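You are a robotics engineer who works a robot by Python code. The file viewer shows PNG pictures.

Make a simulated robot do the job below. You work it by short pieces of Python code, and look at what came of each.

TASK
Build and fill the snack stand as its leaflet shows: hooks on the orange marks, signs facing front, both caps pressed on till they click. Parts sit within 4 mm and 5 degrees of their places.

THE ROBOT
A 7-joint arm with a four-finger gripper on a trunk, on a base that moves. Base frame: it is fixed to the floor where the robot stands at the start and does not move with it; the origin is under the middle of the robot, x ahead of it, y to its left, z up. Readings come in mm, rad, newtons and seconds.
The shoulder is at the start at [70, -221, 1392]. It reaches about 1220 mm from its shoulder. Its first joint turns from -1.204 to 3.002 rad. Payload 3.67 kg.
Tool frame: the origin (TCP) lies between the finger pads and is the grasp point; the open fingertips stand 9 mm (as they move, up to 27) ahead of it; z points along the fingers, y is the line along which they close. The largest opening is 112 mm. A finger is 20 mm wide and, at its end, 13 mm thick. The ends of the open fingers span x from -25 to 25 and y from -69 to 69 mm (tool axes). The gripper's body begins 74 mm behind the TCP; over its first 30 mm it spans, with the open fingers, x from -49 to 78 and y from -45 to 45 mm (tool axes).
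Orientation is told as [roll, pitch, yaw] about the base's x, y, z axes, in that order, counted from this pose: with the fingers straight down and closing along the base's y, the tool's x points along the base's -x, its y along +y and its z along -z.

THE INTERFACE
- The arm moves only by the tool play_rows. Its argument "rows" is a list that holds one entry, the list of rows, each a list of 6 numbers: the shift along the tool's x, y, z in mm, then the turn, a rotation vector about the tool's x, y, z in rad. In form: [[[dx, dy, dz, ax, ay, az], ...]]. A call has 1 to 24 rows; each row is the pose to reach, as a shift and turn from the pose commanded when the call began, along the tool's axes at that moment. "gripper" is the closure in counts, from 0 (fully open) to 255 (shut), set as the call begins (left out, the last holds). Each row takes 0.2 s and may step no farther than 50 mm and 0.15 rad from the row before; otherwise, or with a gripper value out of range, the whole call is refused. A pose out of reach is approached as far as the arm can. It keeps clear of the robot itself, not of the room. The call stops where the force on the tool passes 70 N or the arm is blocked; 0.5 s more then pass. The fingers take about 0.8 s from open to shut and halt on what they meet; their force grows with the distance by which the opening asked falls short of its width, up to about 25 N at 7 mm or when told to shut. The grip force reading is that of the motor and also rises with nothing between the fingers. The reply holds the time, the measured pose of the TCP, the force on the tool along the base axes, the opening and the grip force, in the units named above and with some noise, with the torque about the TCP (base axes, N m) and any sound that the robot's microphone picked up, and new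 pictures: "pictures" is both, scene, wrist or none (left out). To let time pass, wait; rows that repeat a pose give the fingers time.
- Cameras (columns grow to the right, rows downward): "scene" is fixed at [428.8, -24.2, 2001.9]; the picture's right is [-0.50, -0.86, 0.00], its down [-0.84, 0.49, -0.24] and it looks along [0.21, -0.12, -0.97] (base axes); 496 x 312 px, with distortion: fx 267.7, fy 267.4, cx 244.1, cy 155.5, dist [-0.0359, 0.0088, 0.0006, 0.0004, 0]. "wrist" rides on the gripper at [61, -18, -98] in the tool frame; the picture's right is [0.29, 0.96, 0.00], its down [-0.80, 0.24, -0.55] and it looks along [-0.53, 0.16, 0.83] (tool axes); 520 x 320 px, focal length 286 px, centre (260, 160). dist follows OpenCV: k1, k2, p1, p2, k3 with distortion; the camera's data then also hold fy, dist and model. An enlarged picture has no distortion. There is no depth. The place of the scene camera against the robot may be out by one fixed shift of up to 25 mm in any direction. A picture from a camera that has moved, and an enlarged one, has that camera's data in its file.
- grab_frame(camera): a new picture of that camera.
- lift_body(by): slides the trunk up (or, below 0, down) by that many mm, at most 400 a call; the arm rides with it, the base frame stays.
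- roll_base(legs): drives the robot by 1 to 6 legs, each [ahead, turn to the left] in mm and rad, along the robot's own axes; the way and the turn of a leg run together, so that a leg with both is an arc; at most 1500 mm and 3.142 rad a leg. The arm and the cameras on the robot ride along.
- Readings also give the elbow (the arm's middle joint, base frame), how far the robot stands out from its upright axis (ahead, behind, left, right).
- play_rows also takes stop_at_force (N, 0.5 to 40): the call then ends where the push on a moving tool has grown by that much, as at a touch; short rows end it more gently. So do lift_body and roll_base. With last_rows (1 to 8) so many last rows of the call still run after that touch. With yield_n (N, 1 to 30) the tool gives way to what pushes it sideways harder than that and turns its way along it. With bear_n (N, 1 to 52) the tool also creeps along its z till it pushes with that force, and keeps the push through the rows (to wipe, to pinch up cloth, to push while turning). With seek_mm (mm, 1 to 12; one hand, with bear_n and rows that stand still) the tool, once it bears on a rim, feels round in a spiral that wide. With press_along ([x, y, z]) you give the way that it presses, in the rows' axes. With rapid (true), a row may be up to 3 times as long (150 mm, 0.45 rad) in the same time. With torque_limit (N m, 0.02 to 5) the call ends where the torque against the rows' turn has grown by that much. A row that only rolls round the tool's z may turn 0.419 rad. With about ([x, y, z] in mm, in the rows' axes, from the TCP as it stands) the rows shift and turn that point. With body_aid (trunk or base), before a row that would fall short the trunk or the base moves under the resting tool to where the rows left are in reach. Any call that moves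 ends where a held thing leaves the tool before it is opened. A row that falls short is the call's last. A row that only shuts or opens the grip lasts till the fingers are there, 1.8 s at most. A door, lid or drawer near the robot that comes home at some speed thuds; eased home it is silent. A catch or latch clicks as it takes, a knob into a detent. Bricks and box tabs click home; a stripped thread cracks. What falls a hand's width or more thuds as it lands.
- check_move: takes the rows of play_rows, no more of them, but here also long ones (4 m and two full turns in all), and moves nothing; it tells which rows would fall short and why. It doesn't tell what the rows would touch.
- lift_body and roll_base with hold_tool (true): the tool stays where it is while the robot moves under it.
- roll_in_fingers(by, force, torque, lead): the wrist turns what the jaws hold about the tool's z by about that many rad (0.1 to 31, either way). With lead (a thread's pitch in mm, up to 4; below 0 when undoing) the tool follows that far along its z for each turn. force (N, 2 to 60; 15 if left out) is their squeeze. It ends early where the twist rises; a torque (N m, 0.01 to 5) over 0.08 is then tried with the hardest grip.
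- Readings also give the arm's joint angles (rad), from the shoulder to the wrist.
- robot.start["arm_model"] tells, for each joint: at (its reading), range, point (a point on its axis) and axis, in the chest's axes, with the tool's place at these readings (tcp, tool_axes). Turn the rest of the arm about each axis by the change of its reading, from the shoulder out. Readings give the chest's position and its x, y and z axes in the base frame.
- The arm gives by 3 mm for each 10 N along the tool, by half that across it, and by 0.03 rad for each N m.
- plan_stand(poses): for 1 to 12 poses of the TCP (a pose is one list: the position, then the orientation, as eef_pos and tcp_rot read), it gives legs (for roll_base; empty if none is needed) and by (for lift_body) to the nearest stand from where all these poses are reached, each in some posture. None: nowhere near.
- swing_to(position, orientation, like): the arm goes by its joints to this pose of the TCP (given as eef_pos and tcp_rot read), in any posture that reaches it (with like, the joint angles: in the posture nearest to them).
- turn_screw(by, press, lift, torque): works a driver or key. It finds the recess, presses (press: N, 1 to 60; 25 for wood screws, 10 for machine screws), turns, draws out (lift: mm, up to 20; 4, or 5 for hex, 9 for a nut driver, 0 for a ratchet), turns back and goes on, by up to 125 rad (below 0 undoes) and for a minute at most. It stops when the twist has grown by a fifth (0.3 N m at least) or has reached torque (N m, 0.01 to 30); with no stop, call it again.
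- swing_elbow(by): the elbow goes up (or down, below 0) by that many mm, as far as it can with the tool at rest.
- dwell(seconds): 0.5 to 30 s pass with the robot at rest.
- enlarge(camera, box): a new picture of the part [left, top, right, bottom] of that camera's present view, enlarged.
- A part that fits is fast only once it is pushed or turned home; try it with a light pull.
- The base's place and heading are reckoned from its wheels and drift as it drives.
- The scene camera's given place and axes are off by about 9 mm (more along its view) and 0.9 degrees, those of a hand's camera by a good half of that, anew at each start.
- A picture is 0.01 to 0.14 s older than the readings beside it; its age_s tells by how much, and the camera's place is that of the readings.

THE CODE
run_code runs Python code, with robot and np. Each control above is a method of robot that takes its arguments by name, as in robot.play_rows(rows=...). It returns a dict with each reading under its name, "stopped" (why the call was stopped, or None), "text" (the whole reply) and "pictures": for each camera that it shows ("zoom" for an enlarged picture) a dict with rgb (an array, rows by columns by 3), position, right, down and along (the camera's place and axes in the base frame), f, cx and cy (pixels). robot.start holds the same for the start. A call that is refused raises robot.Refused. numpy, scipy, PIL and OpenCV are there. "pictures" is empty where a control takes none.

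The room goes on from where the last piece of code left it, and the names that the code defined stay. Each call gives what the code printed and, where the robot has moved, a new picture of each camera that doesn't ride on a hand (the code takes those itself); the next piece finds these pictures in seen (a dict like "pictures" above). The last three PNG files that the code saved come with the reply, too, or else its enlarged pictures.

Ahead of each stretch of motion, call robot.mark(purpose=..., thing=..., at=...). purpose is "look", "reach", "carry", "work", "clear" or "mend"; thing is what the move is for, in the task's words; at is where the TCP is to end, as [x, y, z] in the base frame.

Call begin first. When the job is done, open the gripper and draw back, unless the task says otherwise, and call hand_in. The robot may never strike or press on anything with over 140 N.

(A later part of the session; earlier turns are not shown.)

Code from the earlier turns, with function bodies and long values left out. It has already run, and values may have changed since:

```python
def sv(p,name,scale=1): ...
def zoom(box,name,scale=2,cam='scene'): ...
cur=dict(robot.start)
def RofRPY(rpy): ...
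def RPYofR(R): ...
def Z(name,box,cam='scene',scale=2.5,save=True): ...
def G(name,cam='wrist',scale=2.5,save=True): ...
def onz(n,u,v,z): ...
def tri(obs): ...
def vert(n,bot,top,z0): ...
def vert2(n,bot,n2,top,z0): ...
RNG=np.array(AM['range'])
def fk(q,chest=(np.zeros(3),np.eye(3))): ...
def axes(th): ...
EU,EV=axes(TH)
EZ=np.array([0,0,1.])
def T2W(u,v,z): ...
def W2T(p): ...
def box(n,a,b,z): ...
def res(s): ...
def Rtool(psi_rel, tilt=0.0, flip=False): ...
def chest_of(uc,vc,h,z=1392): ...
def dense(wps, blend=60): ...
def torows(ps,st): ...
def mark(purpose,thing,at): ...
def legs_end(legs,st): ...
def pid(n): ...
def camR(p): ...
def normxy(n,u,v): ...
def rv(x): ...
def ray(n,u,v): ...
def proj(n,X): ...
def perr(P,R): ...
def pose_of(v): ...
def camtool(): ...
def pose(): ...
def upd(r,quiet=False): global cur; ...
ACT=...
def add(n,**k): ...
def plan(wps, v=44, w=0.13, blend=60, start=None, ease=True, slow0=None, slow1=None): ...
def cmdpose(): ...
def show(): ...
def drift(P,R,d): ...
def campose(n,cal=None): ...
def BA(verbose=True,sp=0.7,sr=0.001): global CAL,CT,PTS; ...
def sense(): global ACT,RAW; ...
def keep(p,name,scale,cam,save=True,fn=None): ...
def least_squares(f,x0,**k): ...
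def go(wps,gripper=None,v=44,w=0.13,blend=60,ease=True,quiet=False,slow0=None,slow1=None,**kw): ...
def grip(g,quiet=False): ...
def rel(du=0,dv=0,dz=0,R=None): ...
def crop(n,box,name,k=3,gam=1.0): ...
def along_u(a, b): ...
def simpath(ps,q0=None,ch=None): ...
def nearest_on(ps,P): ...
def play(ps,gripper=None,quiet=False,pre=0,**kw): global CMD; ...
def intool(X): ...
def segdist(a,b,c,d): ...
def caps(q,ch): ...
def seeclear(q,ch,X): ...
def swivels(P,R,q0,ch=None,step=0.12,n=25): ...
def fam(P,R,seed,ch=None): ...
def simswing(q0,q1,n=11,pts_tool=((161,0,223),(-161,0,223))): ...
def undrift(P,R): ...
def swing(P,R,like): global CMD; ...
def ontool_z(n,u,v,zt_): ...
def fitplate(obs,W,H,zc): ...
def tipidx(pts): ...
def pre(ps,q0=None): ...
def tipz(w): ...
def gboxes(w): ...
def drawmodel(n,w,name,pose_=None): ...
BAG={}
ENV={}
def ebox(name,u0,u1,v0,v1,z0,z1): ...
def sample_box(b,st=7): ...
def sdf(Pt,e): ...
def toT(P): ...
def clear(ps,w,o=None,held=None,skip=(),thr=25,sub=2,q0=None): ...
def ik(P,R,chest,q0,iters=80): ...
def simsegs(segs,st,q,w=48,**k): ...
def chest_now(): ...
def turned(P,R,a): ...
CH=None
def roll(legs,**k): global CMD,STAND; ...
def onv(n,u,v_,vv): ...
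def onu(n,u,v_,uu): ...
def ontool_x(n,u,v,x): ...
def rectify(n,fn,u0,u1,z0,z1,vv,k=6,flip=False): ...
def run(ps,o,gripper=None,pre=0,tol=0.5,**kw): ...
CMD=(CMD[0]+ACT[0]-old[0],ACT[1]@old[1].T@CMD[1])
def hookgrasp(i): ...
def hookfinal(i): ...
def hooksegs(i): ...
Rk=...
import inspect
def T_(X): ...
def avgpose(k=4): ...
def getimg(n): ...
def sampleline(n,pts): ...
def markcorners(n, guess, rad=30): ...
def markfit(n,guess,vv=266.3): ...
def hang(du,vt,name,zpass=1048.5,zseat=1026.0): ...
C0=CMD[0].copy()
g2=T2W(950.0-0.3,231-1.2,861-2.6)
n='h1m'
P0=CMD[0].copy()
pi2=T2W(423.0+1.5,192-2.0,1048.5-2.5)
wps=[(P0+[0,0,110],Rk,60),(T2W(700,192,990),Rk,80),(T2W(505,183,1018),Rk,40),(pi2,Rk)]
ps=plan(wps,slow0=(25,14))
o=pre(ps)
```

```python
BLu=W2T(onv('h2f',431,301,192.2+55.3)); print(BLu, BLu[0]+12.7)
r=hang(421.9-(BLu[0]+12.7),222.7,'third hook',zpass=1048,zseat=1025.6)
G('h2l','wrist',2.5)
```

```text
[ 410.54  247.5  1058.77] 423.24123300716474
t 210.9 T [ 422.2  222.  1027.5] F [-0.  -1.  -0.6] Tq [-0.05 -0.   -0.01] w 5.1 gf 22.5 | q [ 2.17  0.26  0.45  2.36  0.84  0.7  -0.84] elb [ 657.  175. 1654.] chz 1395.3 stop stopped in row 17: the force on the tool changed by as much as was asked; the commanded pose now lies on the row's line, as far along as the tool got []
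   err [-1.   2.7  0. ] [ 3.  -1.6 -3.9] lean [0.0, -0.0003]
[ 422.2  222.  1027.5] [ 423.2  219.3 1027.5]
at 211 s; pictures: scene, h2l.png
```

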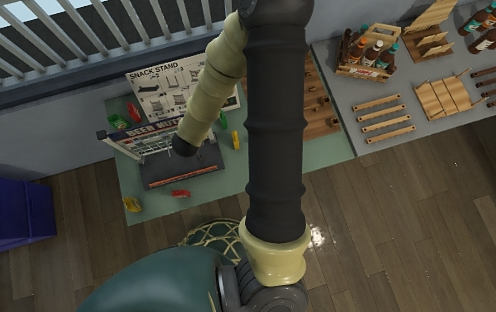

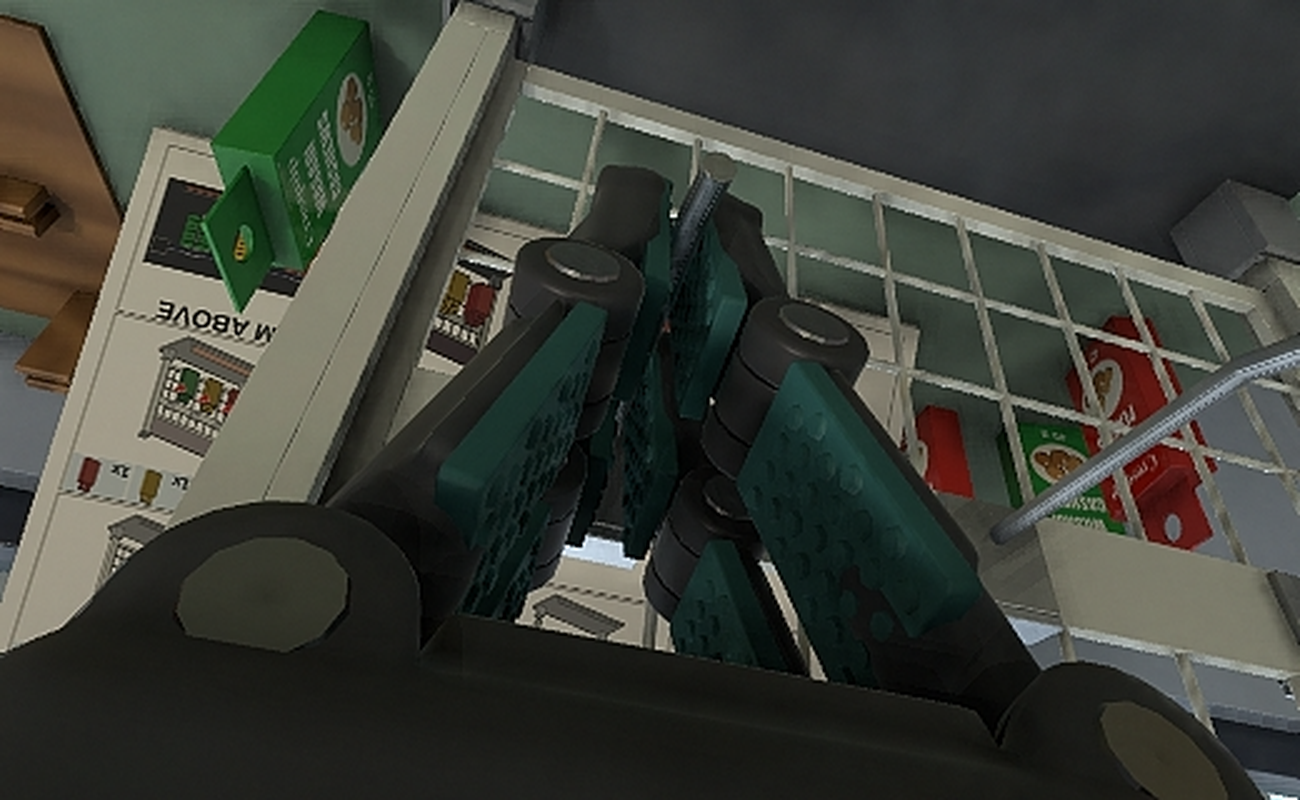

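```python
mark('clear','third hook',CMD[0]+[0,0,40])
grip(195)
sense()
G('h2m','wrist',2.5)
ebox('hook2',419,425,185,272,1011,1021)
print(BAG)
print(ENV['red1'],ENV['red1.'])
print(type(chest_now()), chest_now())
print(CH if 'CH' in globals() else None)
import dis
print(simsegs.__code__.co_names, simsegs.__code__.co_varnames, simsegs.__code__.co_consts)
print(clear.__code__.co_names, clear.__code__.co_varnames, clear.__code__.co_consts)
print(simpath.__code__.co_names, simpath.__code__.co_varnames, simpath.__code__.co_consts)
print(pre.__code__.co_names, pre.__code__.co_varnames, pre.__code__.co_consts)
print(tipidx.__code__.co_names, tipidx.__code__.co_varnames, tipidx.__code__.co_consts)
```

```text
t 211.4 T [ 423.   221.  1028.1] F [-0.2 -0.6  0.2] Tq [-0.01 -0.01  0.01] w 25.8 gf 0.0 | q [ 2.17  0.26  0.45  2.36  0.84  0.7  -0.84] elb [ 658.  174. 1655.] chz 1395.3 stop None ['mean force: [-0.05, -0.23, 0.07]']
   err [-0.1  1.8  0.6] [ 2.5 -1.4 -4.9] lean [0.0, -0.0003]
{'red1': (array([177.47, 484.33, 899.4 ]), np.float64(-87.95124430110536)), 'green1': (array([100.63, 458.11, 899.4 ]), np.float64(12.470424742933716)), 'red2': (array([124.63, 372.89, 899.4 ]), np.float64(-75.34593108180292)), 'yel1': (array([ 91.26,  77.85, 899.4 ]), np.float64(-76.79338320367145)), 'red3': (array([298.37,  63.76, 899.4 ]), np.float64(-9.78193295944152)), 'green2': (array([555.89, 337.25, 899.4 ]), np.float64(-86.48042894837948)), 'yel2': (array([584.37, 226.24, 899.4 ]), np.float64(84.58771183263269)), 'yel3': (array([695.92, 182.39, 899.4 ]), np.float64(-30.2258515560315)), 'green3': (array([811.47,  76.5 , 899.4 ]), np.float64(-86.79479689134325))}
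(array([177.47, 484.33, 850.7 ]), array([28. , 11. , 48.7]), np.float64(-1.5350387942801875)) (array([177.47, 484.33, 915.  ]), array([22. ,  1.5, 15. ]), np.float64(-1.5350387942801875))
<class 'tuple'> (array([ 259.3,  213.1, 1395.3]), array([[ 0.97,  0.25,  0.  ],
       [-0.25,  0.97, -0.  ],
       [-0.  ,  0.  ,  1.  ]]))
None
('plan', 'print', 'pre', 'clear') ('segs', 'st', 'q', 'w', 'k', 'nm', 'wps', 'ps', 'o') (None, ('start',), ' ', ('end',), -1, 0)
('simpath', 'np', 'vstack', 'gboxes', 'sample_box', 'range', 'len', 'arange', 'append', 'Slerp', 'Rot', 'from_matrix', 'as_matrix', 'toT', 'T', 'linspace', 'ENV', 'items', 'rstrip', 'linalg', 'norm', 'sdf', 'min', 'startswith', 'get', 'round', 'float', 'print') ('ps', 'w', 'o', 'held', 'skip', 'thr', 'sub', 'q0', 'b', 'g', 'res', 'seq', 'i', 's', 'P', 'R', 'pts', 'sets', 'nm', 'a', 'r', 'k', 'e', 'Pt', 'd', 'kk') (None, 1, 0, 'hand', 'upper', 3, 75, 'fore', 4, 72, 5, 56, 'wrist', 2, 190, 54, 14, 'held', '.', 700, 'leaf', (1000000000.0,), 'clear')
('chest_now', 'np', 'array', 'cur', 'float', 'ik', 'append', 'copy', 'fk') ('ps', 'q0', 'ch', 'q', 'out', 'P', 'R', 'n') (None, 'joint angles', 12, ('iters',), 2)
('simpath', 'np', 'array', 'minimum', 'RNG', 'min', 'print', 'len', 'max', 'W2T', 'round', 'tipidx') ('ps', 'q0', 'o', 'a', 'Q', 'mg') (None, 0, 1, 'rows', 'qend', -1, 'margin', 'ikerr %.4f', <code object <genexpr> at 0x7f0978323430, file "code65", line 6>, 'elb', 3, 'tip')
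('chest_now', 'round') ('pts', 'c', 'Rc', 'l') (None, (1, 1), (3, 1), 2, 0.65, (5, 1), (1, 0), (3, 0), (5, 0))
at 211 s; pictures: scene, h2m.png
```

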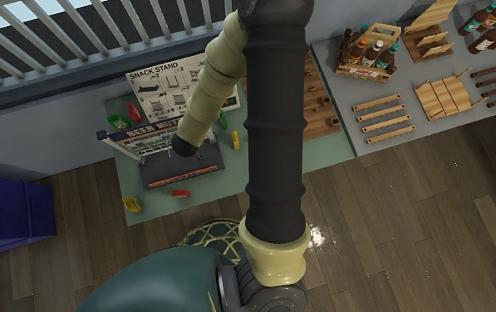

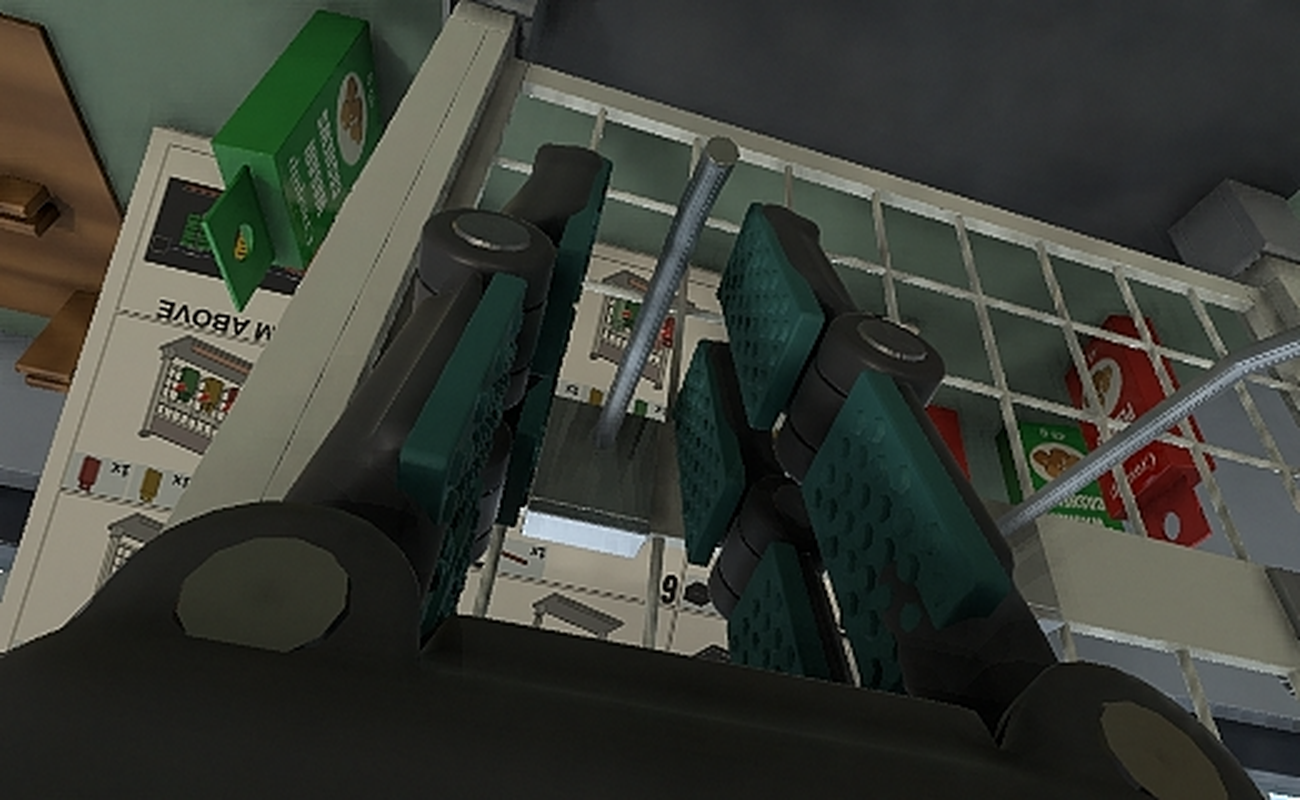

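```python
print(gboxes(55))
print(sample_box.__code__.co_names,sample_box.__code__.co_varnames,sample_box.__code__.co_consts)
import io,contextlib
b=io.StringIO()
with contextlib.redirect_stdout(b): dis.dis(clear)
t=b.getvalue().split('\n')
print('\n'.join(t[:75]))
print(len(o[0]),[np.shape(x) for x in o[0]])
print(chest_of(312,-327,0.0,1395))
```

```text
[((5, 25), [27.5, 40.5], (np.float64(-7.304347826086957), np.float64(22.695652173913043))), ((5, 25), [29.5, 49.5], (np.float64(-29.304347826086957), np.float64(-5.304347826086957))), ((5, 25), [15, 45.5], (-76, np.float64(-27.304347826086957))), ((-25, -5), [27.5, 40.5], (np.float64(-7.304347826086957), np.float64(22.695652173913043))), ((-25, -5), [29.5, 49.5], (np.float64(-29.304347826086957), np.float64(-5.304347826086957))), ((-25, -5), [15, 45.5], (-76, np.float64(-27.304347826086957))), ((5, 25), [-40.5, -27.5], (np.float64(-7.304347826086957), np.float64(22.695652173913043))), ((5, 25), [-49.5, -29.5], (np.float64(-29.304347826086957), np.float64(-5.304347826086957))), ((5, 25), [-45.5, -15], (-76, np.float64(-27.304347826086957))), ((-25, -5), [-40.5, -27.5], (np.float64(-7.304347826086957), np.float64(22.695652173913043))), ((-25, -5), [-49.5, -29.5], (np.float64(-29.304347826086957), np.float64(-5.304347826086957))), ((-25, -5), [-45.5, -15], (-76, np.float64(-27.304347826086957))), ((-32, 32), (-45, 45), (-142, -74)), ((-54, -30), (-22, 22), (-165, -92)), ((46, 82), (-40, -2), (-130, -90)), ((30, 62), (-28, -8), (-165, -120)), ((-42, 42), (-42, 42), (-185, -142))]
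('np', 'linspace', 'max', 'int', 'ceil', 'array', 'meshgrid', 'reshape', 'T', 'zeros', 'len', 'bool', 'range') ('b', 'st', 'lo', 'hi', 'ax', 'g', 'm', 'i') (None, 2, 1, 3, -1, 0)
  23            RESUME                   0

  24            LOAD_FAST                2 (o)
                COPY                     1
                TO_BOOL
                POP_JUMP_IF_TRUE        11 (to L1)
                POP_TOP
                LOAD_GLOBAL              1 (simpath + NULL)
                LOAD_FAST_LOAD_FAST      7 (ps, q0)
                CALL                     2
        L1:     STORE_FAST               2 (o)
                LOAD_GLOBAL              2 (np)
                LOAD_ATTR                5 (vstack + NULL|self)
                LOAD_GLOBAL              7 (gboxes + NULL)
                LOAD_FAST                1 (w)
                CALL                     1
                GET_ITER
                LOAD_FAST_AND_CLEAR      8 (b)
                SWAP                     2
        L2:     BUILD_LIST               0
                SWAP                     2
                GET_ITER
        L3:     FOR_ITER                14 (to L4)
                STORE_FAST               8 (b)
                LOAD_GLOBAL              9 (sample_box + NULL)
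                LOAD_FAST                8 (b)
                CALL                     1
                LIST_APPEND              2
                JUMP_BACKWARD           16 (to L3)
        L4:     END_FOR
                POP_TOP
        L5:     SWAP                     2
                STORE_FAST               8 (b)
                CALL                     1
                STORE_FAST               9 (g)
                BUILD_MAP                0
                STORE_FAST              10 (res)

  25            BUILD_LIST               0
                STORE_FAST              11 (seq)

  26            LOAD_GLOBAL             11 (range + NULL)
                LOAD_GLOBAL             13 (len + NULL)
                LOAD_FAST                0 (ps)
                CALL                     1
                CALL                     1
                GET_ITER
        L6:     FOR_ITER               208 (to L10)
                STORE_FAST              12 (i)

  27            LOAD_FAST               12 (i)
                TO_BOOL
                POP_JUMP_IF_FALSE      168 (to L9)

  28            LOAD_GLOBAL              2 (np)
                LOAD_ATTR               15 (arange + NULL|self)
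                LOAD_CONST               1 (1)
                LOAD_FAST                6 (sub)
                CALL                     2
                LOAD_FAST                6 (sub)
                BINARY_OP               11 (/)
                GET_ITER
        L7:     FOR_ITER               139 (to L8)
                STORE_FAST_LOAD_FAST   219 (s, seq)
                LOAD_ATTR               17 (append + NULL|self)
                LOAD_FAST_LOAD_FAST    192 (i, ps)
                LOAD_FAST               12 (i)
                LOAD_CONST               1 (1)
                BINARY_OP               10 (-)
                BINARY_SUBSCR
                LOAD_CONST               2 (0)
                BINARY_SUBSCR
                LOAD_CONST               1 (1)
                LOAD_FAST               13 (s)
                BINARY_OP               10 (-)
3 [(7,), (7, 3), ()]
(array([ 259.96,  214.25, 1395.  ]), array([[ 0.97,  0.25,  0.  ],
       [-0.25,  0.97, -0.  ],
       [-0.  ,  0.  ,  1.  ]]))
at 211 s; pictures: none, as the robot has not moved
```

```python
HKU=[220.0,321.0,421.3]; GV=271.2
LAYV=[GV-20.3,GV-42.8,GV-65.5]
def dirp(psi): a=np.radians(psi); return -np.sin(a)*EU+np.cos(a)*EV
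def fwd(t): a=np.radians(t); return 25*np.cos(a)+22.5*np.sin(a)-10.5   # box centre ahead of TCP
TOPZ=13.0; HOLE=17.6
def heldpts(t):
    R0=Rtool(0,t); pts=[]
    for (hw,ht,z0,z1) in ((27.7,10.5,TOPZ-97.5,TOPZ),(22,1.5,TOPZ,TOPZ+30.5)):
        for a in np.linspace(-hw,hw,5):
            for b in (-ht,ht):
                for z in np.linspace(z0,z1,8):
                    pts.append(R0.T@(EU*a+EV*(fwd(t)+b)+EZ*z))
    return np.array(pts)
def baggrasp(nm,psi,t):
    c=BAG[nm][0]
    return T2W(c[0],c[1],899.4-TOPZ)-dirp(psi)*fwd(t), Rtool(psi,t)
ZTH=1017.5-HOLE-TOPZ
SEQ=[('green3',-86.8,25,2,0),('yel3',-30.2,25,1,0),('red3',-9.8,25,0,0),('yel2',84.6,25,1,1),('green2',93.5,25,2,1),('red2',-75.3,25,0,1),('green1',12.5,12,2,2),('yel1',-76.8,25,1,2),('red1',-88,25,0,2)]
def RR(psi,t): return Rtool(psi,t)
def segs_for(nm,psi,t,hk,ly,prev):
    g,Rg=baggrasp(nm,psi,t); R0=Rtool(-0.3,t)
    pg=g-Rg[:,2]*75
    pin=T2W(HKU[hk],186-14-fwd(t),ZTH)
    fin=T2W(HKU[hk],LAYV[ly]-fwd(t),ZTH-5)
    up=T2W(HKU[hk],min(140,LAYV[ly]-fwd(t)-50),1030)
    gT=W2T(g)
    mid=lambda u,v,z,p: (T2W(u,v,z),Rtool(p,t),70)
    if nm in('red2','green1','red1'):
        via=[mid(45,150,1030,psi*0.5 if psi<0 else 0),mid(35,290,1035,psi)] 
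        if nm=='green1': via=[mid(45,150,1030,0),mid(40,330,1035,psi)]
        if nm=='red1': via.append(mid(70,440,1000,psi))
        to=via+[(pg-Rg[:,2]*30,Rg,30),(pg,Rg)]
        back=[(g+EZ*60,Rg,40)]+via[::-1]
    elif nm in('yel2','green2'):
        via=[mid(560,130,1050,40)]+([mid(640,260,1030,psi)] if nm=='green2' else [])
        to=via+[(pg-Rg[:,2]*30,Rg,30),(pg,Rg)]
        back=[(g+EZ*50,Rg,30)]+([mid(610,230,1000,70)] if nm=='green2' else [])+[mid(540,135,990,30)]
    else:
        to=[(pg-Rg[:,2]*70,Rg,50),(pg,Rg)]
        back=[(g+EZ*(150 if nm=='green3' else 90),Rg,60)]
        if nm in('green3','yel3'): back.append(mid(540,120,1020,-10))
    back+=[(pin-EV*12,R0,10),(pin,R0)]
    return dict(to=to,grasp=[(g,Rg)],back=back,ins=[(fin+EZ*3,R0),(fin,R0)],out=[(up,R0,25)])
def simall(stand,q0=None,verbose=True,seq=None,doclear=False,st=None):
    global CH
    CH=chest_of(*stand); E0=dict(ENV)
    try:
        st=st or (T2W(500,140,1080),Rtool(-20,25))
        q=np.array(q0 if q0 is not None else [2.1,0.7,-0.1,2.0,0.1,0.4,-0.7])
        q=simpath([st]*4,q)[-1][0]
        carry=[]; res=[]
        for nm,psi,t,hk,ly in (seq or SEQ):
            S=segs_for(nm,psi,t,hk,ly,None)
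            mg=np.ones(7)*9; tips=[]; ike=0; cl={}
            for part,wps in (('to',carry+S['to']),('grasp',S['grasp']),('back',S['back']),('ins',S['ins'])):
                ps=plan(wps,start=st); o=simpath(ps,q)
                Q=np.array([x[0] for x in o]); mg=np.minimum(mg,np.minimum(Q-RNG[:,0],RNG[:,1]-Q).min(0))
                ike=max(ike,max(x[2] for x in o)); tips+= [tipidx(x[1]) for x in o]
                if doclear:
                    b=io.StringIO()
                    with contextlib.redirect_stdout(b):
                        c=clear(ps,80 if part in('to','grasp') else 55,o,held=heldpts(t) if part in('back','ins') else None,skip=(nm,nm+'.','table','panel')+(('hook%d'%hk,) if part=='ins' else ()),thr=14)
                    if c: cl[part]=c
                if part=='grasp': qg=Q[-1]; el=W2T(o[-1][1][3]); ENV.pop(nm,None); ENV.pop(nm+'.',None)
                st=ps[-1]; q=Q[-1]
            ebox('hung_'+nm,HKU[hk]-27.7,HKU[hk]+27.7,LAYV[ly]-10.5,LAYV[ly]+10.5,896,993.5)
            carry=S['out']
            tips=np.array(tips)
            if verbose: print(nm,'mg',np.round(mg,2),'ik %.3f'%ike,'tip',tips.max(0),'qg',np.round(qg,1),'el',np.round(el),cl if doclear else '')
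            res.append((mg.min(),ike,tips.max(0)))
        return res
    finally:
        CH=None; ENV.clear(); ENV.update(E0)
import time
t0=time.time()
simall((-130,-281,-10,1395)); print(time.time()-t0)
print(W2T(chest_of(-130,-281,-10,1395)[0]),chest_of(-130,-281,-10,1395)[1])
```

```text
green3 mg [0.29 0.97 1.89 0.23 2.06 1.66 2.03] ik 0.000 tip [1097  708] qg [ 2.   0.7 -0.5  1.6  0.8  0.1 -0.3] el [ 519.   27. 1533.] 
yel3 mg [0.31 1.04 1.99 0.1  2.7  1.45 2.04] ik 0.000 tip [1124  707] qg [ 2.2  1.  -0.3  1.7  0.1  0.2 -0.8] el [ 576.  -90. 1532.] 
red3 mg [0.53 0.42 2.19 0.02 2.39 0.97 2.05] ik 0.355 tip [897 782] qg [ 1.9  0.4 -0.2  2.5 -0.3  1.  -0.2] el [ 386.  171. 1501.] 
yel2 mg [0.47 0.42 1.92 0.05 0.37 0.98 2.55] ik 0.114 tip [1041  866] qg [ 1.9  0.6 -0.4  1.4 -2.4  0.9  0.2] el [ 456.  117. 1491.] 
green2 mg [0.18 0.71 2.03 0.08 1.58 0.91 0.73] ik 0.000 tip [1172  880] qg [ 1.7  0.9  0.4  1.1 -0.3 -1.  -2.3] el [ 541.   25. 1423.] 
red2 mg [0.41 0.42 2.   0.02 1.27 1.07 1.95] ik 0.123 tip [934 940] qg [ 1.9  0.1  0.4  1.8  1.5  0.8 -0.3] el [ 200.  245. 1520.] 
green1 mg [0.61 0.21 2.23 0.01 2.46 1.34 2.63] ik 0.093 tip [832 973] qg [ 2.  -0.1  0.1  1.7 -0.  -0.  -0.2] el [ 133.  243. 1559.] 
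yel1 mg [0.53 0.01 2.09 0.02 1.45 1.1  2.26] ik 0.196 tip [828 781] qg [ 1.9 -0.3  0.3  2.4  1.   0.7  0.7] el [  -2.  243. 1529.] 
red1 mg [0.59 0.01 2.09 0.01 0.76 1.15 2.31] ik 0.135 tip [ 544 1033] qg [ 1.9 -0.1  0.2  1.5  2.   0.7 -0.7] el [ 135.  257. 1508.] 
1.5925180912017822
[-130. -281. 1395.] [[ 0.91  0.41  0.  ]
 [-0.41  0.91 -0.  ]
 [-0.    0.    1.  ]]
at 211 s; pictures: none, as the robot has not moved
```

```python
SEQA=[('green3',-86.8,20,2,0),('yel3',-30.2,20,1,0),('red3',-9.8,20,0,0),('yel2',84.6,14,1,1),('green2',93.5,14,2,1)]
SEQB=[('red2',-75.3,14,0,1),('green1',12.5,12,2,2),('yel1',-76.8,12,1,2),('red1',-88,12,0,2)]
qn=np.array(cur['joint angles'])
stA=(T2W(423,200,1080),Rk)
for vc in (-327,-400,-430):
    print('--- vc',vc); simall((312,vc,0,1395),q0=qn,seq=SEQA,st=stA)
for st_ in [(312,-400,30),(270,-380,25),(200,-400,20),(150,-380,15),(250,-350,35)]:
    print('--- B',st_); simall((*st_,1395),q0=qn,seq=SEQB,st=(T2W(300,130,1040),Rtool(0,14)))
```

```text
--- vc -327
green3 mg [0.5  0.08 2.12 0.01 1.83 1.12 2.17] ik 0.153 tip [898 762] qg [ 2.1  0.9 -0.   2.3  0.8  0.9 -0. ] el [ 930.   54. 1525.] 
yel3 mg [0.64 0.01 2.18 0.01 2.38 1.33 2.34] ik 0.114 tip [535 795] qg [ 1.9  0.  -0.3  2.3 -0.1  0.7  0.6] el [ 555.  242. 1545.] 
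red3 mg [0.6  0.01 1.86 0.02 1.87 1.08 2.57] ik 0.091 tip [133 743] qg [ 1.9 -0.4  0.5  2.4  0.7  0.9  0.1] el [ 319.  203. 1513.] 
yel2 mg [0.6  0.02 1.95 0.02 1.87 1.46 1.79] ik 0.092 tip [754 820] qg [ 2.   0.5  0.   2.1 -0.7  0.  -1.2] el [ 758.  179. 1570.] 
green2 mg [0.57 0.14 2.13 0.03 2.11 1.47 1.7 ] ik 0.089 tip [788 905] qg [ 1.9  0.5  0.3  1.8 -0.7 -0.3 -1.3] el [ 771.  185. 1534.] 
--- vc -400
green3 mg [0.54 0.58 2.15 0.06 1.66 1.13 2.03] ik 0.000 tip [880 844] qg [ 2.1  0.8  0.1  2.2  1.   0.8 -0.1] el [ 909.    4. 1530.] 
yel3 mg [0.68 0.44 2.01 0.09 1.84 1.24 2.12] ik 0.000 tip [779 854] qg [ 2.   0.6  0.2  2.2  0.6  0.7 -0.6] el [ 842.   66. 1534.] 
red3 mg [0.81 0.29 1.84 0.06 1.65 0.99 2.06] ik 0.000 tip [313 853] qg [ 1.8 -0.1  0.6  2.3  0.8  1.  -0.3] el [ 470.  179. 1485.] 
yel2 mg [0.6  0.29 1.89 0.12 1.65 1.31 1.12] ik 0.000 tip [711 878] qg [ 2.   0.4  0.1  1.9  0.1 -0.1 -1.9] el [ 736.  119. 1565.] 
green2 mg [0.59 0.48 2.   0.13 1.66 1.27 0.91] ik 0.000 tip [677 988] qg [ 1.9  0.2  0.1  1.6  0.2 -0.4 -2.1] el [ 658.  154. 1544.] 
--- vc -430
green3 mg [0.57 0.54 2.17 0.12 1.59 1.19 1.97] ik 0.000 tip [859 863] qg [ 2.   0.7  0.1  2.1  1.   0.8 -0.2] el [ 884.   -3. 1539.] 
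yel3 mg [0.68 0.4  2.04 0.15 1.78 1.32 2.08] ik 0.000 tip [763 870] qg [ 2.   0.6  0.2  2.1  0.6  0.6 -0.7] el [ 823.   48. 1540.] 
red3 mg [0.79 0.26 1.88 0.11 1.57 1.07 2.  ] ik 0.000 tip [301 868] qg [ 1.8 -0.1  0.5  2.2  0.8  0.9 -0.4] el [ 470.  146. 1501.] 
yel2 mg [0.61 0.26 1.94 0.18 1.57 1.39 1.11] ik 0.000 tip [701 903] qg [ 2.   0.4  0.1  1.8  0.1 -0.2 -1.9] el [ 724.   95. 1562.] 
green2 mg [0.6  0.42 2.06 0.19 1.59 1.37 0.93] ik 0.000 tip [ 670 1012] qg [ 1.9  0.2  0.1  1.5  0.2 -0.4 -2. ] el [ 648.  129. 1533.] 
--- B (312, -400, 30)
red2 mg [0.67 0.52 2.01 0.01 0.82 1.09 2.44] ik 0.000 tip [ 609 1026] qg [ 1.8  0.3  0.4  1.5  2.   0.8 -0.4] el [ 321.  261. 1491.] 
green1 mg [0.67 0.3  2.18 0.02 1.03 1.41 1.16] ik 0.023 tip [ 765 1021] qg [ 1.9  0.3  0.4  1.5  1.8  0.5 -1.8] el [ 351.  267. 1503.] 
yel1 mg [0.59 0.01 2.16 0.02 0.59 1.5  2.54] ik 0.137 tip [760 826] qg [ 2.  -0.4  0.2  2.   2.2  0.3  0.1] el [  76.   59. 1582.] 
red1 mg [0.61 0.07 2.18 0.03 0.47 1.13 2.4 ] ik 0.000 tip [ 580 1080] qg [ 1.8  0.3  0.3  1.3  2.3  0.8 -0.6] el [ 326.  266. 1476.] 
--- B (270, -380, 25)
red2 mg [0.67 0.42 2.02 0.02 0.81 1.14 2.46] ik 0.102 tip [ 545 1014] qg [ 1.9  0.2  0.4  1.6  2.   0.8 -0.4] el [ 299.  266. 1506.] 
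green1 mg [0.62 0.12 2.22 0.01 1.   1.42 1.17] ik 0.039 tip [ 740 1015] qg [ 1.9  0.2  0.3  1.6  1.8  0.4 -1.8] el [ 319.  268. 1520.] 
yel1 mg [0.58 0.02 2.1  0.02 0.72 1.51 2.39] ik 0.144 tip [736 797] qg [ 2.  -0.4  0.3  2.1  1.9  0.3  0.4] el [  69.   91. 1582.] 
red1 mg [0.59 0.07 2.17 0.05 0.47 1.17 2.4 ] ik 0.101 tip [ 526 1074] qg [ 1.8  0.2  0.3  1.3  2.3  0.7 -0.6] el [ 312.  273. 1488.] 
--- B (200, -400, 20)
red2 mg [0.64 0.42 2.06 0.03 0.83 1.18 2.38] ik 0.079 tip [ 596 1015] qg [ 1.9  0.2  0.4  1.6  1.9  0.7 -0.4] el [ 282.  239. 1509.] 
green1 mg [0.61 0.02 2.27 0.05 1.53 1.51 2.36] ik 0.000 tip [ 774 1019] qg [ 1.9 -0.2 -0.2  1.6  0.8 -0.2 -0.5] el [ 127.  174. 1531.] 
yel1 mg [0.57 0.02 2.16 0.02 0.76 1.55 2.5 ] ik 0.073 tip [768 792] qg [ 2.  -0.4  0.3  2.1  1.7  0.2  0.5] el [  44.   88. 1584.] 
red1 mg [0.59 0.02 2.2  0.03 0.5  1.17 2.31] ik 0.000 tip [ 575 1082] qg [ 1.8  0.2  0.3  1.3  2.3  0.8 -0.7] el [ 297.  248. 1481.] 
--- B (150, -380, 15)
red2 mg [0.64 0.3  2.1  0.04 0.81 1.25 2.4 ] ik 0.096 tip [591 999] qg [ 1.9  0.1  0.3  1.6  2.   0.7 -0.4] el [ 250.  240. 1526.] 
green1 mg [0.61 0.05 2.26 0.04 1.85 1.5  2.41] ik 0.000 tip [ 786 1004] qg [ 1.9 -0.2 -0.1  1.6  0.8 -0.2 -0.6] el [ 121.  193. 1540.] 
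yel1 mg [0.56 0.02 2.14 0.04 0.93 1.53 2.3 ] ik 0.101 tip [778 771] qg [ 2.  -0.4  0.3  2.2  1.4  0.3  0.7] el [  37.  122. 1581.] 
red1 mg [0.58 0.04 2.19 0.03 0.54 1.2  2.31] ik 0.035 tip [ 571 1073] qg [ 1.8  0.2  0.3  1.4  2.3  0.7 -0.7] el [ 285.  254. 1490.] 
--- B (250, -350, 35)
red2 mg [0.59 0.04 2.36 0.01 0.56 1.45 2.35] ik 0.265 tip [546 959] qg [ 2.   0.1  0.1  1.8  2.2  0.4 -0.4] el [ 157.  268. 1564.] 
green1 mg [0.61 0.14 1.97 0.02 2.17 1.29 2.13] ik 0.201 tip [705 958] qg [ 2.   0.1 -0.1  1.8  0.2 -0.   0.1] el [ 153.  266. 1565.] 
yel1 mg [0.58 0.01 1.92 0.02 0.89 1.3  1.07] ik 0.287 tip [649 786] qg [ 2.  -0.3  0.2  2.2  1.3  0.2  1. ] el [  -9.  113. 1580.] 
red1 mg [0.59 0.01 2.15 0.01 2.1  1.44 0.8 ] ik 0.236 tip [ 570 1014] qg [ 1.9  0.1 -0.2  1.6 -0.  -0.4  2. ] el [ 137.  268. 1533.]
at 211 s; pictures: none, as the robot has not moved
```

```python
def segs_for(nm,psi,t,hk,ly,prev=None):
    g,Rg=baggrasp(nm,psi,t); R0=Rtool(-0.3,t)
    pg=g-Rg[:,2]*70
    pin=T2W(HKU[hk],186-15-fwd(t),ZTH)
    fin=T2W(HKU[hk],LAYV[ly]-fwd(t),ZTH-5)
    up=T2W(HKU[hk],142,1000)
    mid=lambda u,v,z,p,b=70: (T2W(u,v,z),Rtool(p,t),b)
    if nm in('red2','green1','red1'):
        via=[mid(45,142,1010,psi*0.5 if psi<0 else 0,90),mid(40,290,1020,psi)] 
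        if nm=='green1': via=[mid(45,142,1010,0,90),mid(45,340,1015,psi)]
        if nm=='red1': via=[mid(45,142,1010,psi*0.5,90),mid(45,380,1000,psi,100)]
        to=via+[(pg-Rg[:,2]*25,Rg,25),(pg,Rg)]
        if nm=='red2': back=[(g+EZ*35,Rg,25),mid(60,330,960,psi,50),mid(60,140,1030,-35,80)]
        elif nm=='green1': back=[(g+EZ*40,Rg,25),mid(60,330,960,0,60),mid(60,135,1035,0,80)]
        else: back=[(g+EZ*40,Rg,25),mid(60,380,950,psi,90),mid(55,140,985,-35,80)]
    elif nm in('yel2','green2'):
        via=[mid(560,140,1020,40)]+([mid(640,260,1010,psi)] if nm=='green2' else [])
        to=via+[(pg-Rg[:,2]*30,Rg,30),(pg,Rg)]
        back=[(g+EZ*45,Rg,30)]+([mid(600,200,960,60)] if nm=='green2' else [])+[mid(540,135,975,25)]
    else:
        to=[(pg-Rg[:,2]*60,Rg,50),(pg,Rg)]
        back=[(g+EZ*(110 if nm=='green3' else 90),Rg,60)]
        if nm in('green3',): back.append(mid(600,85,995,-25,100))
        if nm in('yel3',): back=[(g+EZ*45,Rg,30),mid(600,115,985,-10,80)]
    back+=[(pin-EV*12,R0,10),(pin,R0)]
    return dict(to=to,grasp=[(g,Rg)],back=back,ins=[(fin+EZ*3,R0),(fin,R0)],out=[(up,R0,20)])
out=[]
t0=time.time()
for uc in (50,130,210,290):
  for vc in (-380,-420,-460):
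    for h in (5,15,25):
        r=simall((uc,vc,h,1395),q0=qn,seq=SEQB,st=(T2W(421,142,1000),Rtool(0,14)),verbose=False)
        out.append((uc,vc,h,[round(x[0],2) for x in r],round(max(x[1] for x in r),3),np.max([x[2] for x in r],0)))
print(time.time()-t0)
for x in out:
    if x[4]<0.05: print(x)
```

```text
15.506304025650024
(50, -380, 5, [np.float64(0.09), np.float64(0.08), np.float64(0.05), np.float64(0.1)], np.float64(0.0), array([ 831, 1081]))
(50, -420, 15, [np.float64(0.1), np.float64(0.04), np.float64(0.02), np.float64(0.01)], np.float64(0.015), array([ 921, 1084]))
(50, -460, 5, [np.float64(0.25), np.float64(0.01), np.float64(0.01), np.float64(0.06)], np.float64(0.001), array([ 790, 1142]))
(50, -460, 15, [np.float64(0.18), np.float64(0.02), np.float64(0.01), np.float64(0.03)], np.float64(0.009), array([ 910, 1101]))
(50, -460, 25, [np.float64(0.11), np.float64(0.02), np.float64(0.02), np.float64(0.07)], np.float64(0.0), array([ 999, 1035]))
(130, -380, 5, [np.float64(0.09), np.float64(0.1), np.float64(0.07), np.float64(0.11)], np.float64(0.0), array([ 747, 1093]))
(130, -380, 15, [np.float64(0.02), np.float64(0.02), np.float64(0.02), np.float64(0.03)], np.float64(0.044), array([ 865, 1056]))
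(130, -420, 5, [np.float64(0.17), np.float64(0.18), np.float64(0.15), np.float64(0.19)], np.float64(0.0), array([ 729, 1121]))
(130, -420, 15, [np.float64(0.09), np.float64(0.1), np.float64(0.07), np.float64(0.11)], np.float64(0.0), array([ 849, 1088]))
(130, -420, 25, [np.float64(0.03), np.float64(0.03), np.float64(0.02), np.float64(0.05)], np.float64(0.031), array([ 953, 1011]))
(130, -460, 5, [np.float64(0.25), np.float64(0.22), np.float64(0.23), np.float64(0.15)], np.float64(0.0), array([ 708, 1148]))
(130, -460, 15, [np.float64(0.18), np.float64(0.18), np.float64(0.15), np.float64(0.2)], np.float64(0.0), array([ 837, 1121]))
(130, -460, 25, [np.float64(0.11), np.float64(0.11), np.float64(0.08), np.float64(0.13)], np.float64(0.0), array([ 940, 1050]))
(210, -380, 5, [np.float64(0.09), np.float64(0.11), np.float64(0.09), np.float64(0.14)], np.float64(0.0), array([ 650, 1101]))
(210, -380, 15, [np.float64(0.02), np.float64(0.04), np.float64(0.02), np.float64(0.06)], np.float64(0.0), array([ 781, 1082]))
(210, -420, 5, [np.float64(0.17), np.float64(0.19), np.float64(0.17), np.float64(0.22)], np.float64(0.0), array([ 633, 1126]))
(210, -420, 15, [np.float64(0.1), np.float64(0.11), np.float64(0.09), np.float64(0.14)], np.float64(0.0), array([ 762, 1112]))
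(210, -420, 25, [np.float64(0.03), np.float64(0.05), np.float64(0.02), np.float64(0.06)], np.float64(0.0), array([ 882, 1055]))
(210, -460, 5, [np.float64(0.25), np.float64(0.27), np.float64(0.21), np.float64(0.2)], np.float64(0.0), array([ 614, 1151]))
(210, -460, 15, [np.float64(0.18), np.float64(0.2), np.float64(0.17), np.float64(0.22)], np.float64(0.0), array([ 752, 1142]))
(210, -460, 25, [np.float64(0.11), np.float64(0.13), np.float64(0.1), np.float64(0.14)], np.float64(0.0), array([ 869, 1091]))
(290, -380, 5, [np.float64(0.11), np.float64(0.13), np.float64(0.12), np.float64(0.2)], np.float64(0.0), array([ 548, 1103]))
(290, -380, 15, [np.float64(0.04), np.float64(0.06), np.float64(0.05), np.float64(0.11)], np.float64(0.0), array([ 680, 1105]))
(290, -420, 5, [np.float64(0.19), np.float64(0.21), np.float64(0.14), np.float64(0.18)], np.float64(0.0), array([ 533, 1126]))
(290, -420, 15, [np.float64(0.11), np.float64(0.13), np.float64(0.12), np.float64(0.19)], np.float64(0.0), array([ 670, 1133]))
(290, -420, 25, [np.float64(0.04), np.float64(0.06), np.float64(0.05), np.float64(0.11)], np.float64(0.0), array([ 796, 1097]))
(290, -460, 5, [np.float64(0.2), np.float64(0.23), np.float64(0.1), np.float64(0.15)], np.float64(0.0), array([ 516, 1147]))
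(290, -460, 15, [np.float64(0.19), np.float64(0.21), np.float64(0.2), np.float64(0.27)], np.float64(0.0), array([ 659, 1160]))
(290, -460, 25, [np.float64(0.12), np.float64(0.14), np.float64(0.13), np.float64(0.18)], np.float64(0.0), array([ 789, 1128]))
at 211 s; pictures: none, as the robot has not moved
```

```python
t0=time.time()
for st_ in [(315,-395,5),(220,-395,5)]:
    print('---',st_); simall((*st_,1395),q0=qn,seq=SEQA+SEQB,st=(T2W(421,150,1060),Rk),doclear=True)
print(time.time()-t0)
```

```text
--- (315, -395, 5)
green3 mg [0.55 0.69 2.18 0.01 1.73 1.04 2.16] ik 0.018 tip [953 824] qg [ 2.1  1.   0.   2.2  0.9  0.9 -0.2] el [ 938.   -6. 1514.] {'back': {('hook2', 'held'): (12, 17)}, 'ins': {('postR', 'hand'): (4, 3), ('grid', 'hand'): (4, 3), ('grid', 'held'): (4, 3)}}
yel3 mg [0.67 0.56 2.02 0.06 1.88 1.17 2.13] ik 0.000 tip [847 849] qg [ 2.   0.8  0.1  2.2  0.5  0.7 -0.6] el [ 856.   77. 1528.] {'to': {('postR', 'hand'): (12, 0), ('hook2', 'hand'): (11, 0), ('hung_green3', 'hand'): (12, 0)}, 'back': {('hook1', 'held'): (12, 12)}, 'ins': {('grid', 'hand'): (4, 3), ('grid', 'held'): (4, 3)}}
red3 mg [0.9  0.41 1.87 0.05 1.7  0.9  2.08] ik 0.000 tip [391 865] qg [ 1.8  0.   0.6  2.3  0.8  1.1 -0.3] el [ 480.  208. 1462.] {'to': {('hook1', 'hand'): (12, 1), ('hung_yel3', 'hand'): (12, 0)}, 'back': {('hook0', 'held'): (12, 6)}, 'ins': {('postL', 'hand'): (4, 3), ('grid', 'hand'): (4, 3), ('grid', 'held'): (4, 3)}}
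yel2 mg [0.64 0.43 1.9  0.11 1.71 1.19 1.15] ik 0.000 tip [781 853] qg [ 2.   0.5  0.   2.   0.  -0.1 -1.9] el [ 744.  136. 1567.] {'to': {('postL', 'hand'): (12, 0), ('hook0', 'hand'): (12, 1), ('hung_red3', 'hand'): (12, 0), ('hook1', 'hand'): (13, 4), ('hook2', 'hand'): (4, 6)}, 'back': {('hook1', 'held'): (12, 16)}, 'ins': {('hung_yel3', 'hand'): (1, 3), ('hung_yel3', 'held'): (1, 3)}}
green2 mg [0.62 0.6  2.01 0.12 1.74 1.23 0.97] ik 0.000 tip [761 946] qg [ 2.   0.4  0.1  1.7  0.1 -0.3 -2. ] el [ 674.  170. 1549.] {'to': {('hook1', 'hand'): (12, 0), ('hung_yel2', 'hand'): (12, 0), ('hook2', 'hand'): (11, 3)}, 'back': {('hook2', 'held'): (12, 16)}, 'ins': {('hung_green3', 'hand'): (1, 3), ('hung_green3', 'held'): (1, 3)}}
red2 mg [0.89 0.28 1.6  0.17 1.03 0.79 1.89] ik 0.000 tip [ 577 1033] qg [ 1.6 -0.1  0.9  1.2  1.8  1.1 -0.5] el [ 413.  202. 1384.] {'to': {('hook2', 'hand'): (11, 0), ('hung_yel2', 'hand'): (14, 0), ('hung_green2', 'hand'): (12, 0), ('hook0', 'hand'): (5, 5), ('postL', 'fore'): (14, 19)}, 'grasp': {('postL', 'fore'): (-18, 3), ('header', 'fore'): (2, 3)}, 'back': {('postL', 'fore'): (-13, 0), ('header', 'fore'): (9, 0), ('hook0', 'held'): (12, 15)}, 'ins': {('hung_red3', 'hand'): (1, 3), ('hung_red3', 'held'): (1, 3)}}
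green1 mg [0.9  0.33 1.65 0.17 1.18 1.11 0.96] ik 0.000 tip [ 578 1060] qg [ 1.6  0.   0.9  1.2  1.7  0.8 -2. ] el [ 461.  210. 1382.] {'to': {('hook0', 'hand'): (12, 0), ('hung_red2', 'hand'): (12, 0), ('postL', 'hand'): (7, 11)}, 'grasp': {('red1', 'hand'): (3, 3)}, 'back': {('postL', 'fore'): (-13, 3), ('postL', 'hand'): (8, 2), ('hook2', 'held'): (12, 18)}, 'ins': {('hung_green2', 'hand'): (2, 2), ('hung_green2', 'held'): (2, 2)}}
yel1 mg [0.89 0.23 1.55 0.17 1.18 0.85 1.88] ik 0.000 tip [575 842] qg [ 1.7 -0.2  0.9  1.8  1.6  1.1  0.2] el [ 371.  190. 1417.] {'to': {('hook2', 'hand'): (12, 0), ('hung_green1', 'hand'): (12, 0)}, 'back': {('hook1', 'held'): (12, 14)}, 'ins': {('hung_yel2', 'hand'): (2, 2), ('hung_yel2', 'held'): (2, 2)}}
red1 mg [0.94 0.28 1.63 0.25 0.93 0.76 1.92] ik 0.000 tip [ 438 1114] qg [ 1.5 -0.1  0.9  0.9  1.9  1.2 -0.6] el [ 421.  201. 1344.] {'to': {('hook1', 'hand'): (12, 0), ('hung_yel1', 'hand'): (12, 0), ('hook0', 'hand'): (11, 3)}, 'back': {('hook0', 'held'): (12, 18)}, 'ins': {('hung_red2', 'hand'): (2, 2), ('hung_red2', 'held'): (2, 2)}}
--- (220, -395, 5)
green3 mg [0.37 0.88 2.2  0.03 1.75 1.15 2.04] ik 0.000 tip [1044  785] qg [ 2.3  1.1 -0.2  2.1  0.9  0.8 -0.4] el [ 885.  -78. 1520.] {'back': {('hook2', 'held'): (12, 17)}, 'ins': {('postR', 'hand'): (4, 3), ('grid', 'hand'): (4, 3), ('grid', 'held'): (4, 3)}}
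yel3 mg [0.5  0.79 2.1  0.07 1.99 1.15 2.02] ik 0.000 tip [965 822] qg [ 2.1  1.  -0.   2.1  0.6  0.6 -0.9] el [ 835.   -0. 1527.] {'to': {('postR', 'hand'): (12, 0), ('hook2', 'hand'): (11, 0), ('hung_green3', 'hand'): (12, 0)}, 'back': {('hook1', 'held'): (12, 12)}, 'ins': {('grid', 'hand'): (4, 3), ('grid', 'held'): (4, 3)}}
red3 mg [0.9  0.64 1.95 0.02 1.85 0.82 2.04] ik 0.152 tip [557 854] qg [ 1.7  0.3  0.5  2.4  0.6  1.1 -0.5] el [ 530.  205. 1433.] {'to': {('hook1', 'hand'): (12, 1), ('hung_yel3', 'hand'): (12, 0)}, 'back': {('hook0', 'held'): (12, 6)}, 'ins': {('postL', 'hand'): (4, 3), ('grid', 'hand'): (4, 3), ('grid', 'held'): (4, 3)}}
yel2 mg [0.56 0.65 1.96 0.09 1.82 1.12 0.99] ik 0.000 tip [886 842] qg [ 2.1  0.6 -0.1  1.9  0.  -0.2 -2. ] el [ 708.  103. 1566.] {'to': {('postL', 'hand'): (12, 0), ('hook0', 'hand'): (12, 1), ('hung_red3', 'hand'): (12, 0), ('hook1', 'hand'): (13, 4), ('hook2', 'hand'): (4, 6)}, 'back': {('hook1', 'held'): (12, 16)}, 'ins': {('hung_yel3', 'hand'): (1, 3), ('hung_yel3', 'held'): (1, 3)}}
green2 mg [0.55 0.82 2.1  0.11 1.85 1.24 0.8 ] ik 0.000 tip [857 923] qg [ 2.   0.5 -0.   1.6  0.2 -0.4 -2.2] el [ 629.  153. 1544.] {'to': {('hook1', 'hand'): (12, 0), ('hung_yel2', 'hand'): (12, 0), ('hook2', 'hand'): (11, 3)}, 'back': {('hook2', 'held'): (12, 16)}, 'ins': {('hung_green3', 'hand'): (1, 3), ('hung_green3', 'held'): (1, 3)}}
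red2 mg [0.83 0.46 1.6  0.12 1.15 0.79 1.72] ik 0.000 tip [ 725 1031] qg [ 1.6  0.1  0.9  1.4  1.6  1.1 -0.5] el [ 410.  214. 1394.] {'to': {('hook2', 'hand'): (11, 0), ('hung_yel2', 'hand'): (14, 0), ('hung_green2', 'hand'): (12, 0), ('hook0', 'hand'): (5, 5)}, 'grasp': {('postL', 'fore'): (-14, 3), ('header', 'fore'): (6, 3)}, 'back': {('postL', 'fore'): (-9, 0), ('header', 'fore'): (12, 0), ('hook0', 'held'): (12, 15)}, 'ins': {('hung_red3', 'hand'): (1, 3), ('hung_red3', 'held'): (1, 3)}}
green1 mg [0.84 0.49 1.7  0.14 1.24 1.09 0.97] ik 0.000 tip [ 724 1052] qg [ 1.6  0.2  0.8  1.4  1.6  0.8 -2. ] el [ 444.  215. 1405.] {'to': {('hook0', 'hand'): (12, 0), ('hung_red2', 'hand'): (12, 0), ('postL', 'hand'): (7, 11)}, 'grasp': {('red1', 'hand'): (3, 3)}, 'back': {('postL', 'fore'): (-11, 3), ('postL', 'hand'): (8, 2), ('hook2', 'held'): (12, 18)}, 'ins': {('hung_green2', 'hand'): (2, 2), ('hung_green2', 'held'): (2, 2)}}
yel1 mg [0.82 0.43 1.55 0.12 1.31 0.8  1.71] ik 0.000 tip [718 845] qg [1.6 0.  0.9 2.  1.4 1.1 0.2] el [ 376.  212. 1401.] {'to': {('hook2', 'hand'): (12, 0), ('hung_green1', 'hand'): (12, 0)}, 'back': {('hook1', 'held'): (12, 14)}, 'ins': {('hung_yel2', 'hand'): (2, 2), ('hung_yel2', 'held'): (2, 2)}}
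red1 mg [0.92 0.46 1.63 0.17 1.03 0.79 1.85] ik 0.000 tip [ 584 1111] qg [ 1.6  0.1  0.9  1.1  1.8  1.1 -0.6] el [ 417.  214. 1363.] {'to': {('hook1', 'hand'): (12, 0), ('hung_yel1', 'hand'): (12, 0), ('hook0', 'hand'): (11, 3)}, 'back': {('hook0', 'held'): (12, 18)}, 'ins': {('hung_red2', 'hand'): (2, 2), ('hung_red2', 'held'): (2, 2)}}
38.08291697502136
at 211 s; pictures: none, as the robot has not moved
```

```python
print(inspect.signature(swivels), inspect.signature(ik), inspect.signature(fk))
def simall(stand,q0=None,verbose=True,seq=None,doclear=False,st=None,only=None,gone=(),thr=14):
    global CH
    CH=chest_of(*stand); E0=dict(ENV)
    try:
        for g_ in gone: ENV.pop(g_,None); ENV.pop(g_+'.',None)
        st=st or (T2W(500,140,1080),Rtool(-20,25))
        q=np.array(q0 if q0 is not None else [2.1,0.7,-0.1,2.0,0.1,0.4,-0.7])
        q=simpath([st]*4,q)[-1][0]
        carry=[]; res=[]
        for nm,psi,t,hk,ly in (seq or SEQ):
            S=segs_for(nm,psi,t,hk,ly,None)
            mg=np.ones(7)*9; tips=[]; ike=0; cl={}; fc=999
            for part,wps in (('to',carry+S['to']),('grasp',S['grasp']),('back',S['back']),('ins',S['ins'])):
                ps=plan(wps,start=st); o=simpath(ps,q)
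                Q=np.array([x[0] for x in o]); mg=np.minimum(mg,np.minimum(Q-RNG[:,0],RNG[:,1]-Q).min(0))
                ike=max(ike,max(x[2] for x in o)); tips+= [tipidx(x[1]) for x in o]
                fc=min(fc,min(foreclear(x[1]) for x in o))
                if doclear:
                    b=io.StringIO()
                    with contextlib.redirect_stdout(b):
                        c=clear(ps,80 if part in('to','grasp') else 55,o,held=heldpts(t) if part in('back','ins') else None,skip=(nm,nm+'.','table','panel')+(('hook%d'%hk,) if part=='ins' else ()),thr=thr)
                    if c and part!='ins': cl[part]=c
                if part=='grasp': qg=Q[-1]; el=W2T(o[-1][1][3]); ENV.pop(nm,None); ENV.pop(nm+'.',None)
                st=ps[-1]; q=Q[-1]
            ebox('hung_'+nm,HKU[hk]-27.7,HKU[hk]+27.7,LAYV[ly]-10.5,LAYV[ly]+10.5,896,993.5)
            carry=S['out']
            tips=np.array(tips)
            if verbose: print(nm,'mg',np.round(mg,2),'ik %.3f'%ike,'tip',tips.max(0),'el',np.round(el),'fore',round(fc),cl if doclear else '')
            res.append((mg.min(),ike,tips.max(0),fc,q))
        return res
    finally:
        CH=None; ENV.clear(); ENV.update(E0)
def foreclear(pts):
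    e=W2T(pts[3]); w=W2T(pts[5]); best=999
    for s in np.linspace(0,1,14):
        p=e+(w-e)*s; r=72+(56-72)*s
        d=np.linalg.norm([max(0,143-p[0],p[0]-499),max(0,255-p[1],p[1]-284),max(0,p[2]-1178)])-r
        best=min(best,d)
    return best
for st_ in [(130,-400,5),(60,-400,0),(40,-400,8)]:
    print('---',st_); simall((*st_,1395),q0=qn,seq=SEQA+SEQB,st=(T2W(421,150,1060),Rk))
```

```text
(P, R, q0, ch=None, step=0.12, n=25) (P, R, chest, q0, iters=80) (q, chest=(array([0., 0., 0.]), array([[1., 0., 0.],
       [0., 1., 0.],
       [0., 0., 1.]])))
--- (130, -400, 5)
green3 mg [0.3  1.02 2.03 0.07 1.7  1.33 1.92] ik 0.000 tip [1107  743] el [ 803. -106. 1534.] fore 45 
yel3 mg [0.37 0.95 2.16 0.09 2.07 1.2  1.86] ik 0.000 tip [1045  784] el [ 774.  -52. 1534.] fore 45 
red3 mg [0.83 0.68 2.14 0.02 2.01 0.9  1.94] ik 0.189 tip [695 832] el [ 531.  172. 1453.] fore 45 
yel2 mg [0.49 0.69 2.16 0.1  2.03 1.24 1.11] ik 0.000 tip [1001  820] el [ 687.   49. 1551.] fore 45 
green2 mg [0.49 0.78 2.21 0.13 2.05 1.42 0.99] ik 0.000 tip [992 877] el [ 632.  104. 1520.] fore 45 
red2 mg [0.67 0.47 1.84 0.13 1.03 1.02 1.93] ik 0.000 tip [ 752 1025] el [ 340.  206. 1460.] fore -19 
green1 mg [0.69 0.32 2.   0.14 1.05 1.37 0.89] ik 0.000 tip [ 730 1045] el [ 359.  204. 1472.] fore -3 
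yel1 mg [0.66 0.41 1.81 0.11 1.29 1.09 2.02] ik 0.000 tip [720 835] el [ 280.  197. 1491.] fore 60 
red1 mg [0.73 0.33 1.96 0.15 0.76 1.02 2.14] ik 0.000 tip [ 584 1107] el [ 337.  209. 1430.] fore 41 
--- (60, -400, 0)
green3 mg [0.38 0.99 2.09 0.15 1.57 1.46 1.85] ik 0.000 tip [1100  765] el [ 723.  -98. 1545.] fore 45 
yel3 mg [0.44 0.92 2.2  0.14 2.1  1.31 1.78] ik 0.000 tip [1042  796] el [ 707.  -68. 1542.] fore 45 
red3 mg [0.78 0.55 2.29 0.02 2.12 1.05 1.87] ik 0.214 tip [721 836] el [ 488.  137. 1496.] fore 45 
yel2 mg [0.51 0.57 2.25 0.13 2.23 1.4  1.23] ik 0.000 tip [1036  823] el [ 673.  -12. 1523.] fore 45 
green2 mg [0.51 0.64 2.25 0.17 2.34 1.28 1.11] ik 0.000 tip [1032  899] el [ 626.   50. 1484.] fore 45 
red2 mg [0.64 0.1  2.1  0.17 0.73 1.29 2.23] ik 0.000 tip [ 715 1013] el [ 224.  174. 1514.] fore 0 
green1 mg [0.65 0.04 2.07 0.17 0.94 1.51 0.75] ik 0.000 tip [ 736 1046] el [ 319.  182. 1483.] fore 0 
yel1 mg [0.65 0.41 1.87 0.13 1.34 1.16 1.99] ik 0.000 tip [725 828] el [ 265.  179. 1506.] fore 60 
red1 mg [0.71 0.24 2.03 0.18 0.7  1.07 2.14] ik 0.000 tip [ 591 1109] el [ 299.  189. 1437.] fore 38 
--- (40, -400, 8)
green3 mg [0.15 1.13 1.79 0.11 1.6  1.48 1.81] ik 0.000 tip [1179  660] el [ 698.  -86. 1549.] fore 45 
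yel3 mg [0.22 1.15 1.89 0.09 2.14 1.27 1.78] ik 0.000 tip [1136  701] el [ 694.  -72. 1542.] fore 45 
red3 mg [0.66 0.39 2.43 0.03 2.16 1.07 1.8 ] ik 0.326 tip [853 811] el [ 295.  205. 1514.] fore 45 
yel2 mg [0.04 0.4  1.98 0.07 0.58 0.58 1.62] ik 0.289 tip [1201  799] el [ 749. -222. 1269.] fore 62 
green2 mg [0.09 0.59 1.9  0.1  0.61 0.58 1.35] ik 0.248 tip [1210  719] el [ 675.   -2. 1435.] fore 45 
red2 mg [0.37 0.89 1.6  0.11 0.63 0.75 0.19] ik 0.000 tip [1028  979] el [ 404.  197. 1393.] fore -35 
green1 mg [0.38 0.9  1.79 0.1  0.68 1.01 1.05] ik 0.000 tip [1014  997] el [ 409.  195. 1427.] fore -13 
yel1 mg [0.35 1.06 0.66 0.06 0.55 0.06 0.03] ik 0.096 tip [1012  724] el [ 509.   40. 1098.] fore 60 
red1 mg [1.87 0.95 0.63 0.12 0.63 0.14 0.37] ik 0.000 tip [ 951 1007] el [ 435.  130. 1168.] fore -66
at 211 s; pictures: none, as the robot has not moved
```

```python
def fam(P,R,stand,q0):
    global CH
    CH=chest_of(*stand)
    try:
        q=simpath([(P,R)]*6,np.array(q0))[-1][0]
        F=swivels(P,R,q,ch=CH)
        return F
    finally: CH=None
g,Rg=baggrasp('red2',-75.3,25)
F=fam(g,Rg,(60,-380,0,1395),[1.9,0.1,0.4,1.6,1.5,0.8,-0.3])
print(type(F),len(F),[np.shape(x) for x in F[0]] if isinstance(F[0],(tuple,list)) else np.shape(F[0]))
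```

```text
<class 'list'> 51 (7,)
at 211 s; pictures: none, as the robot has not moved
```

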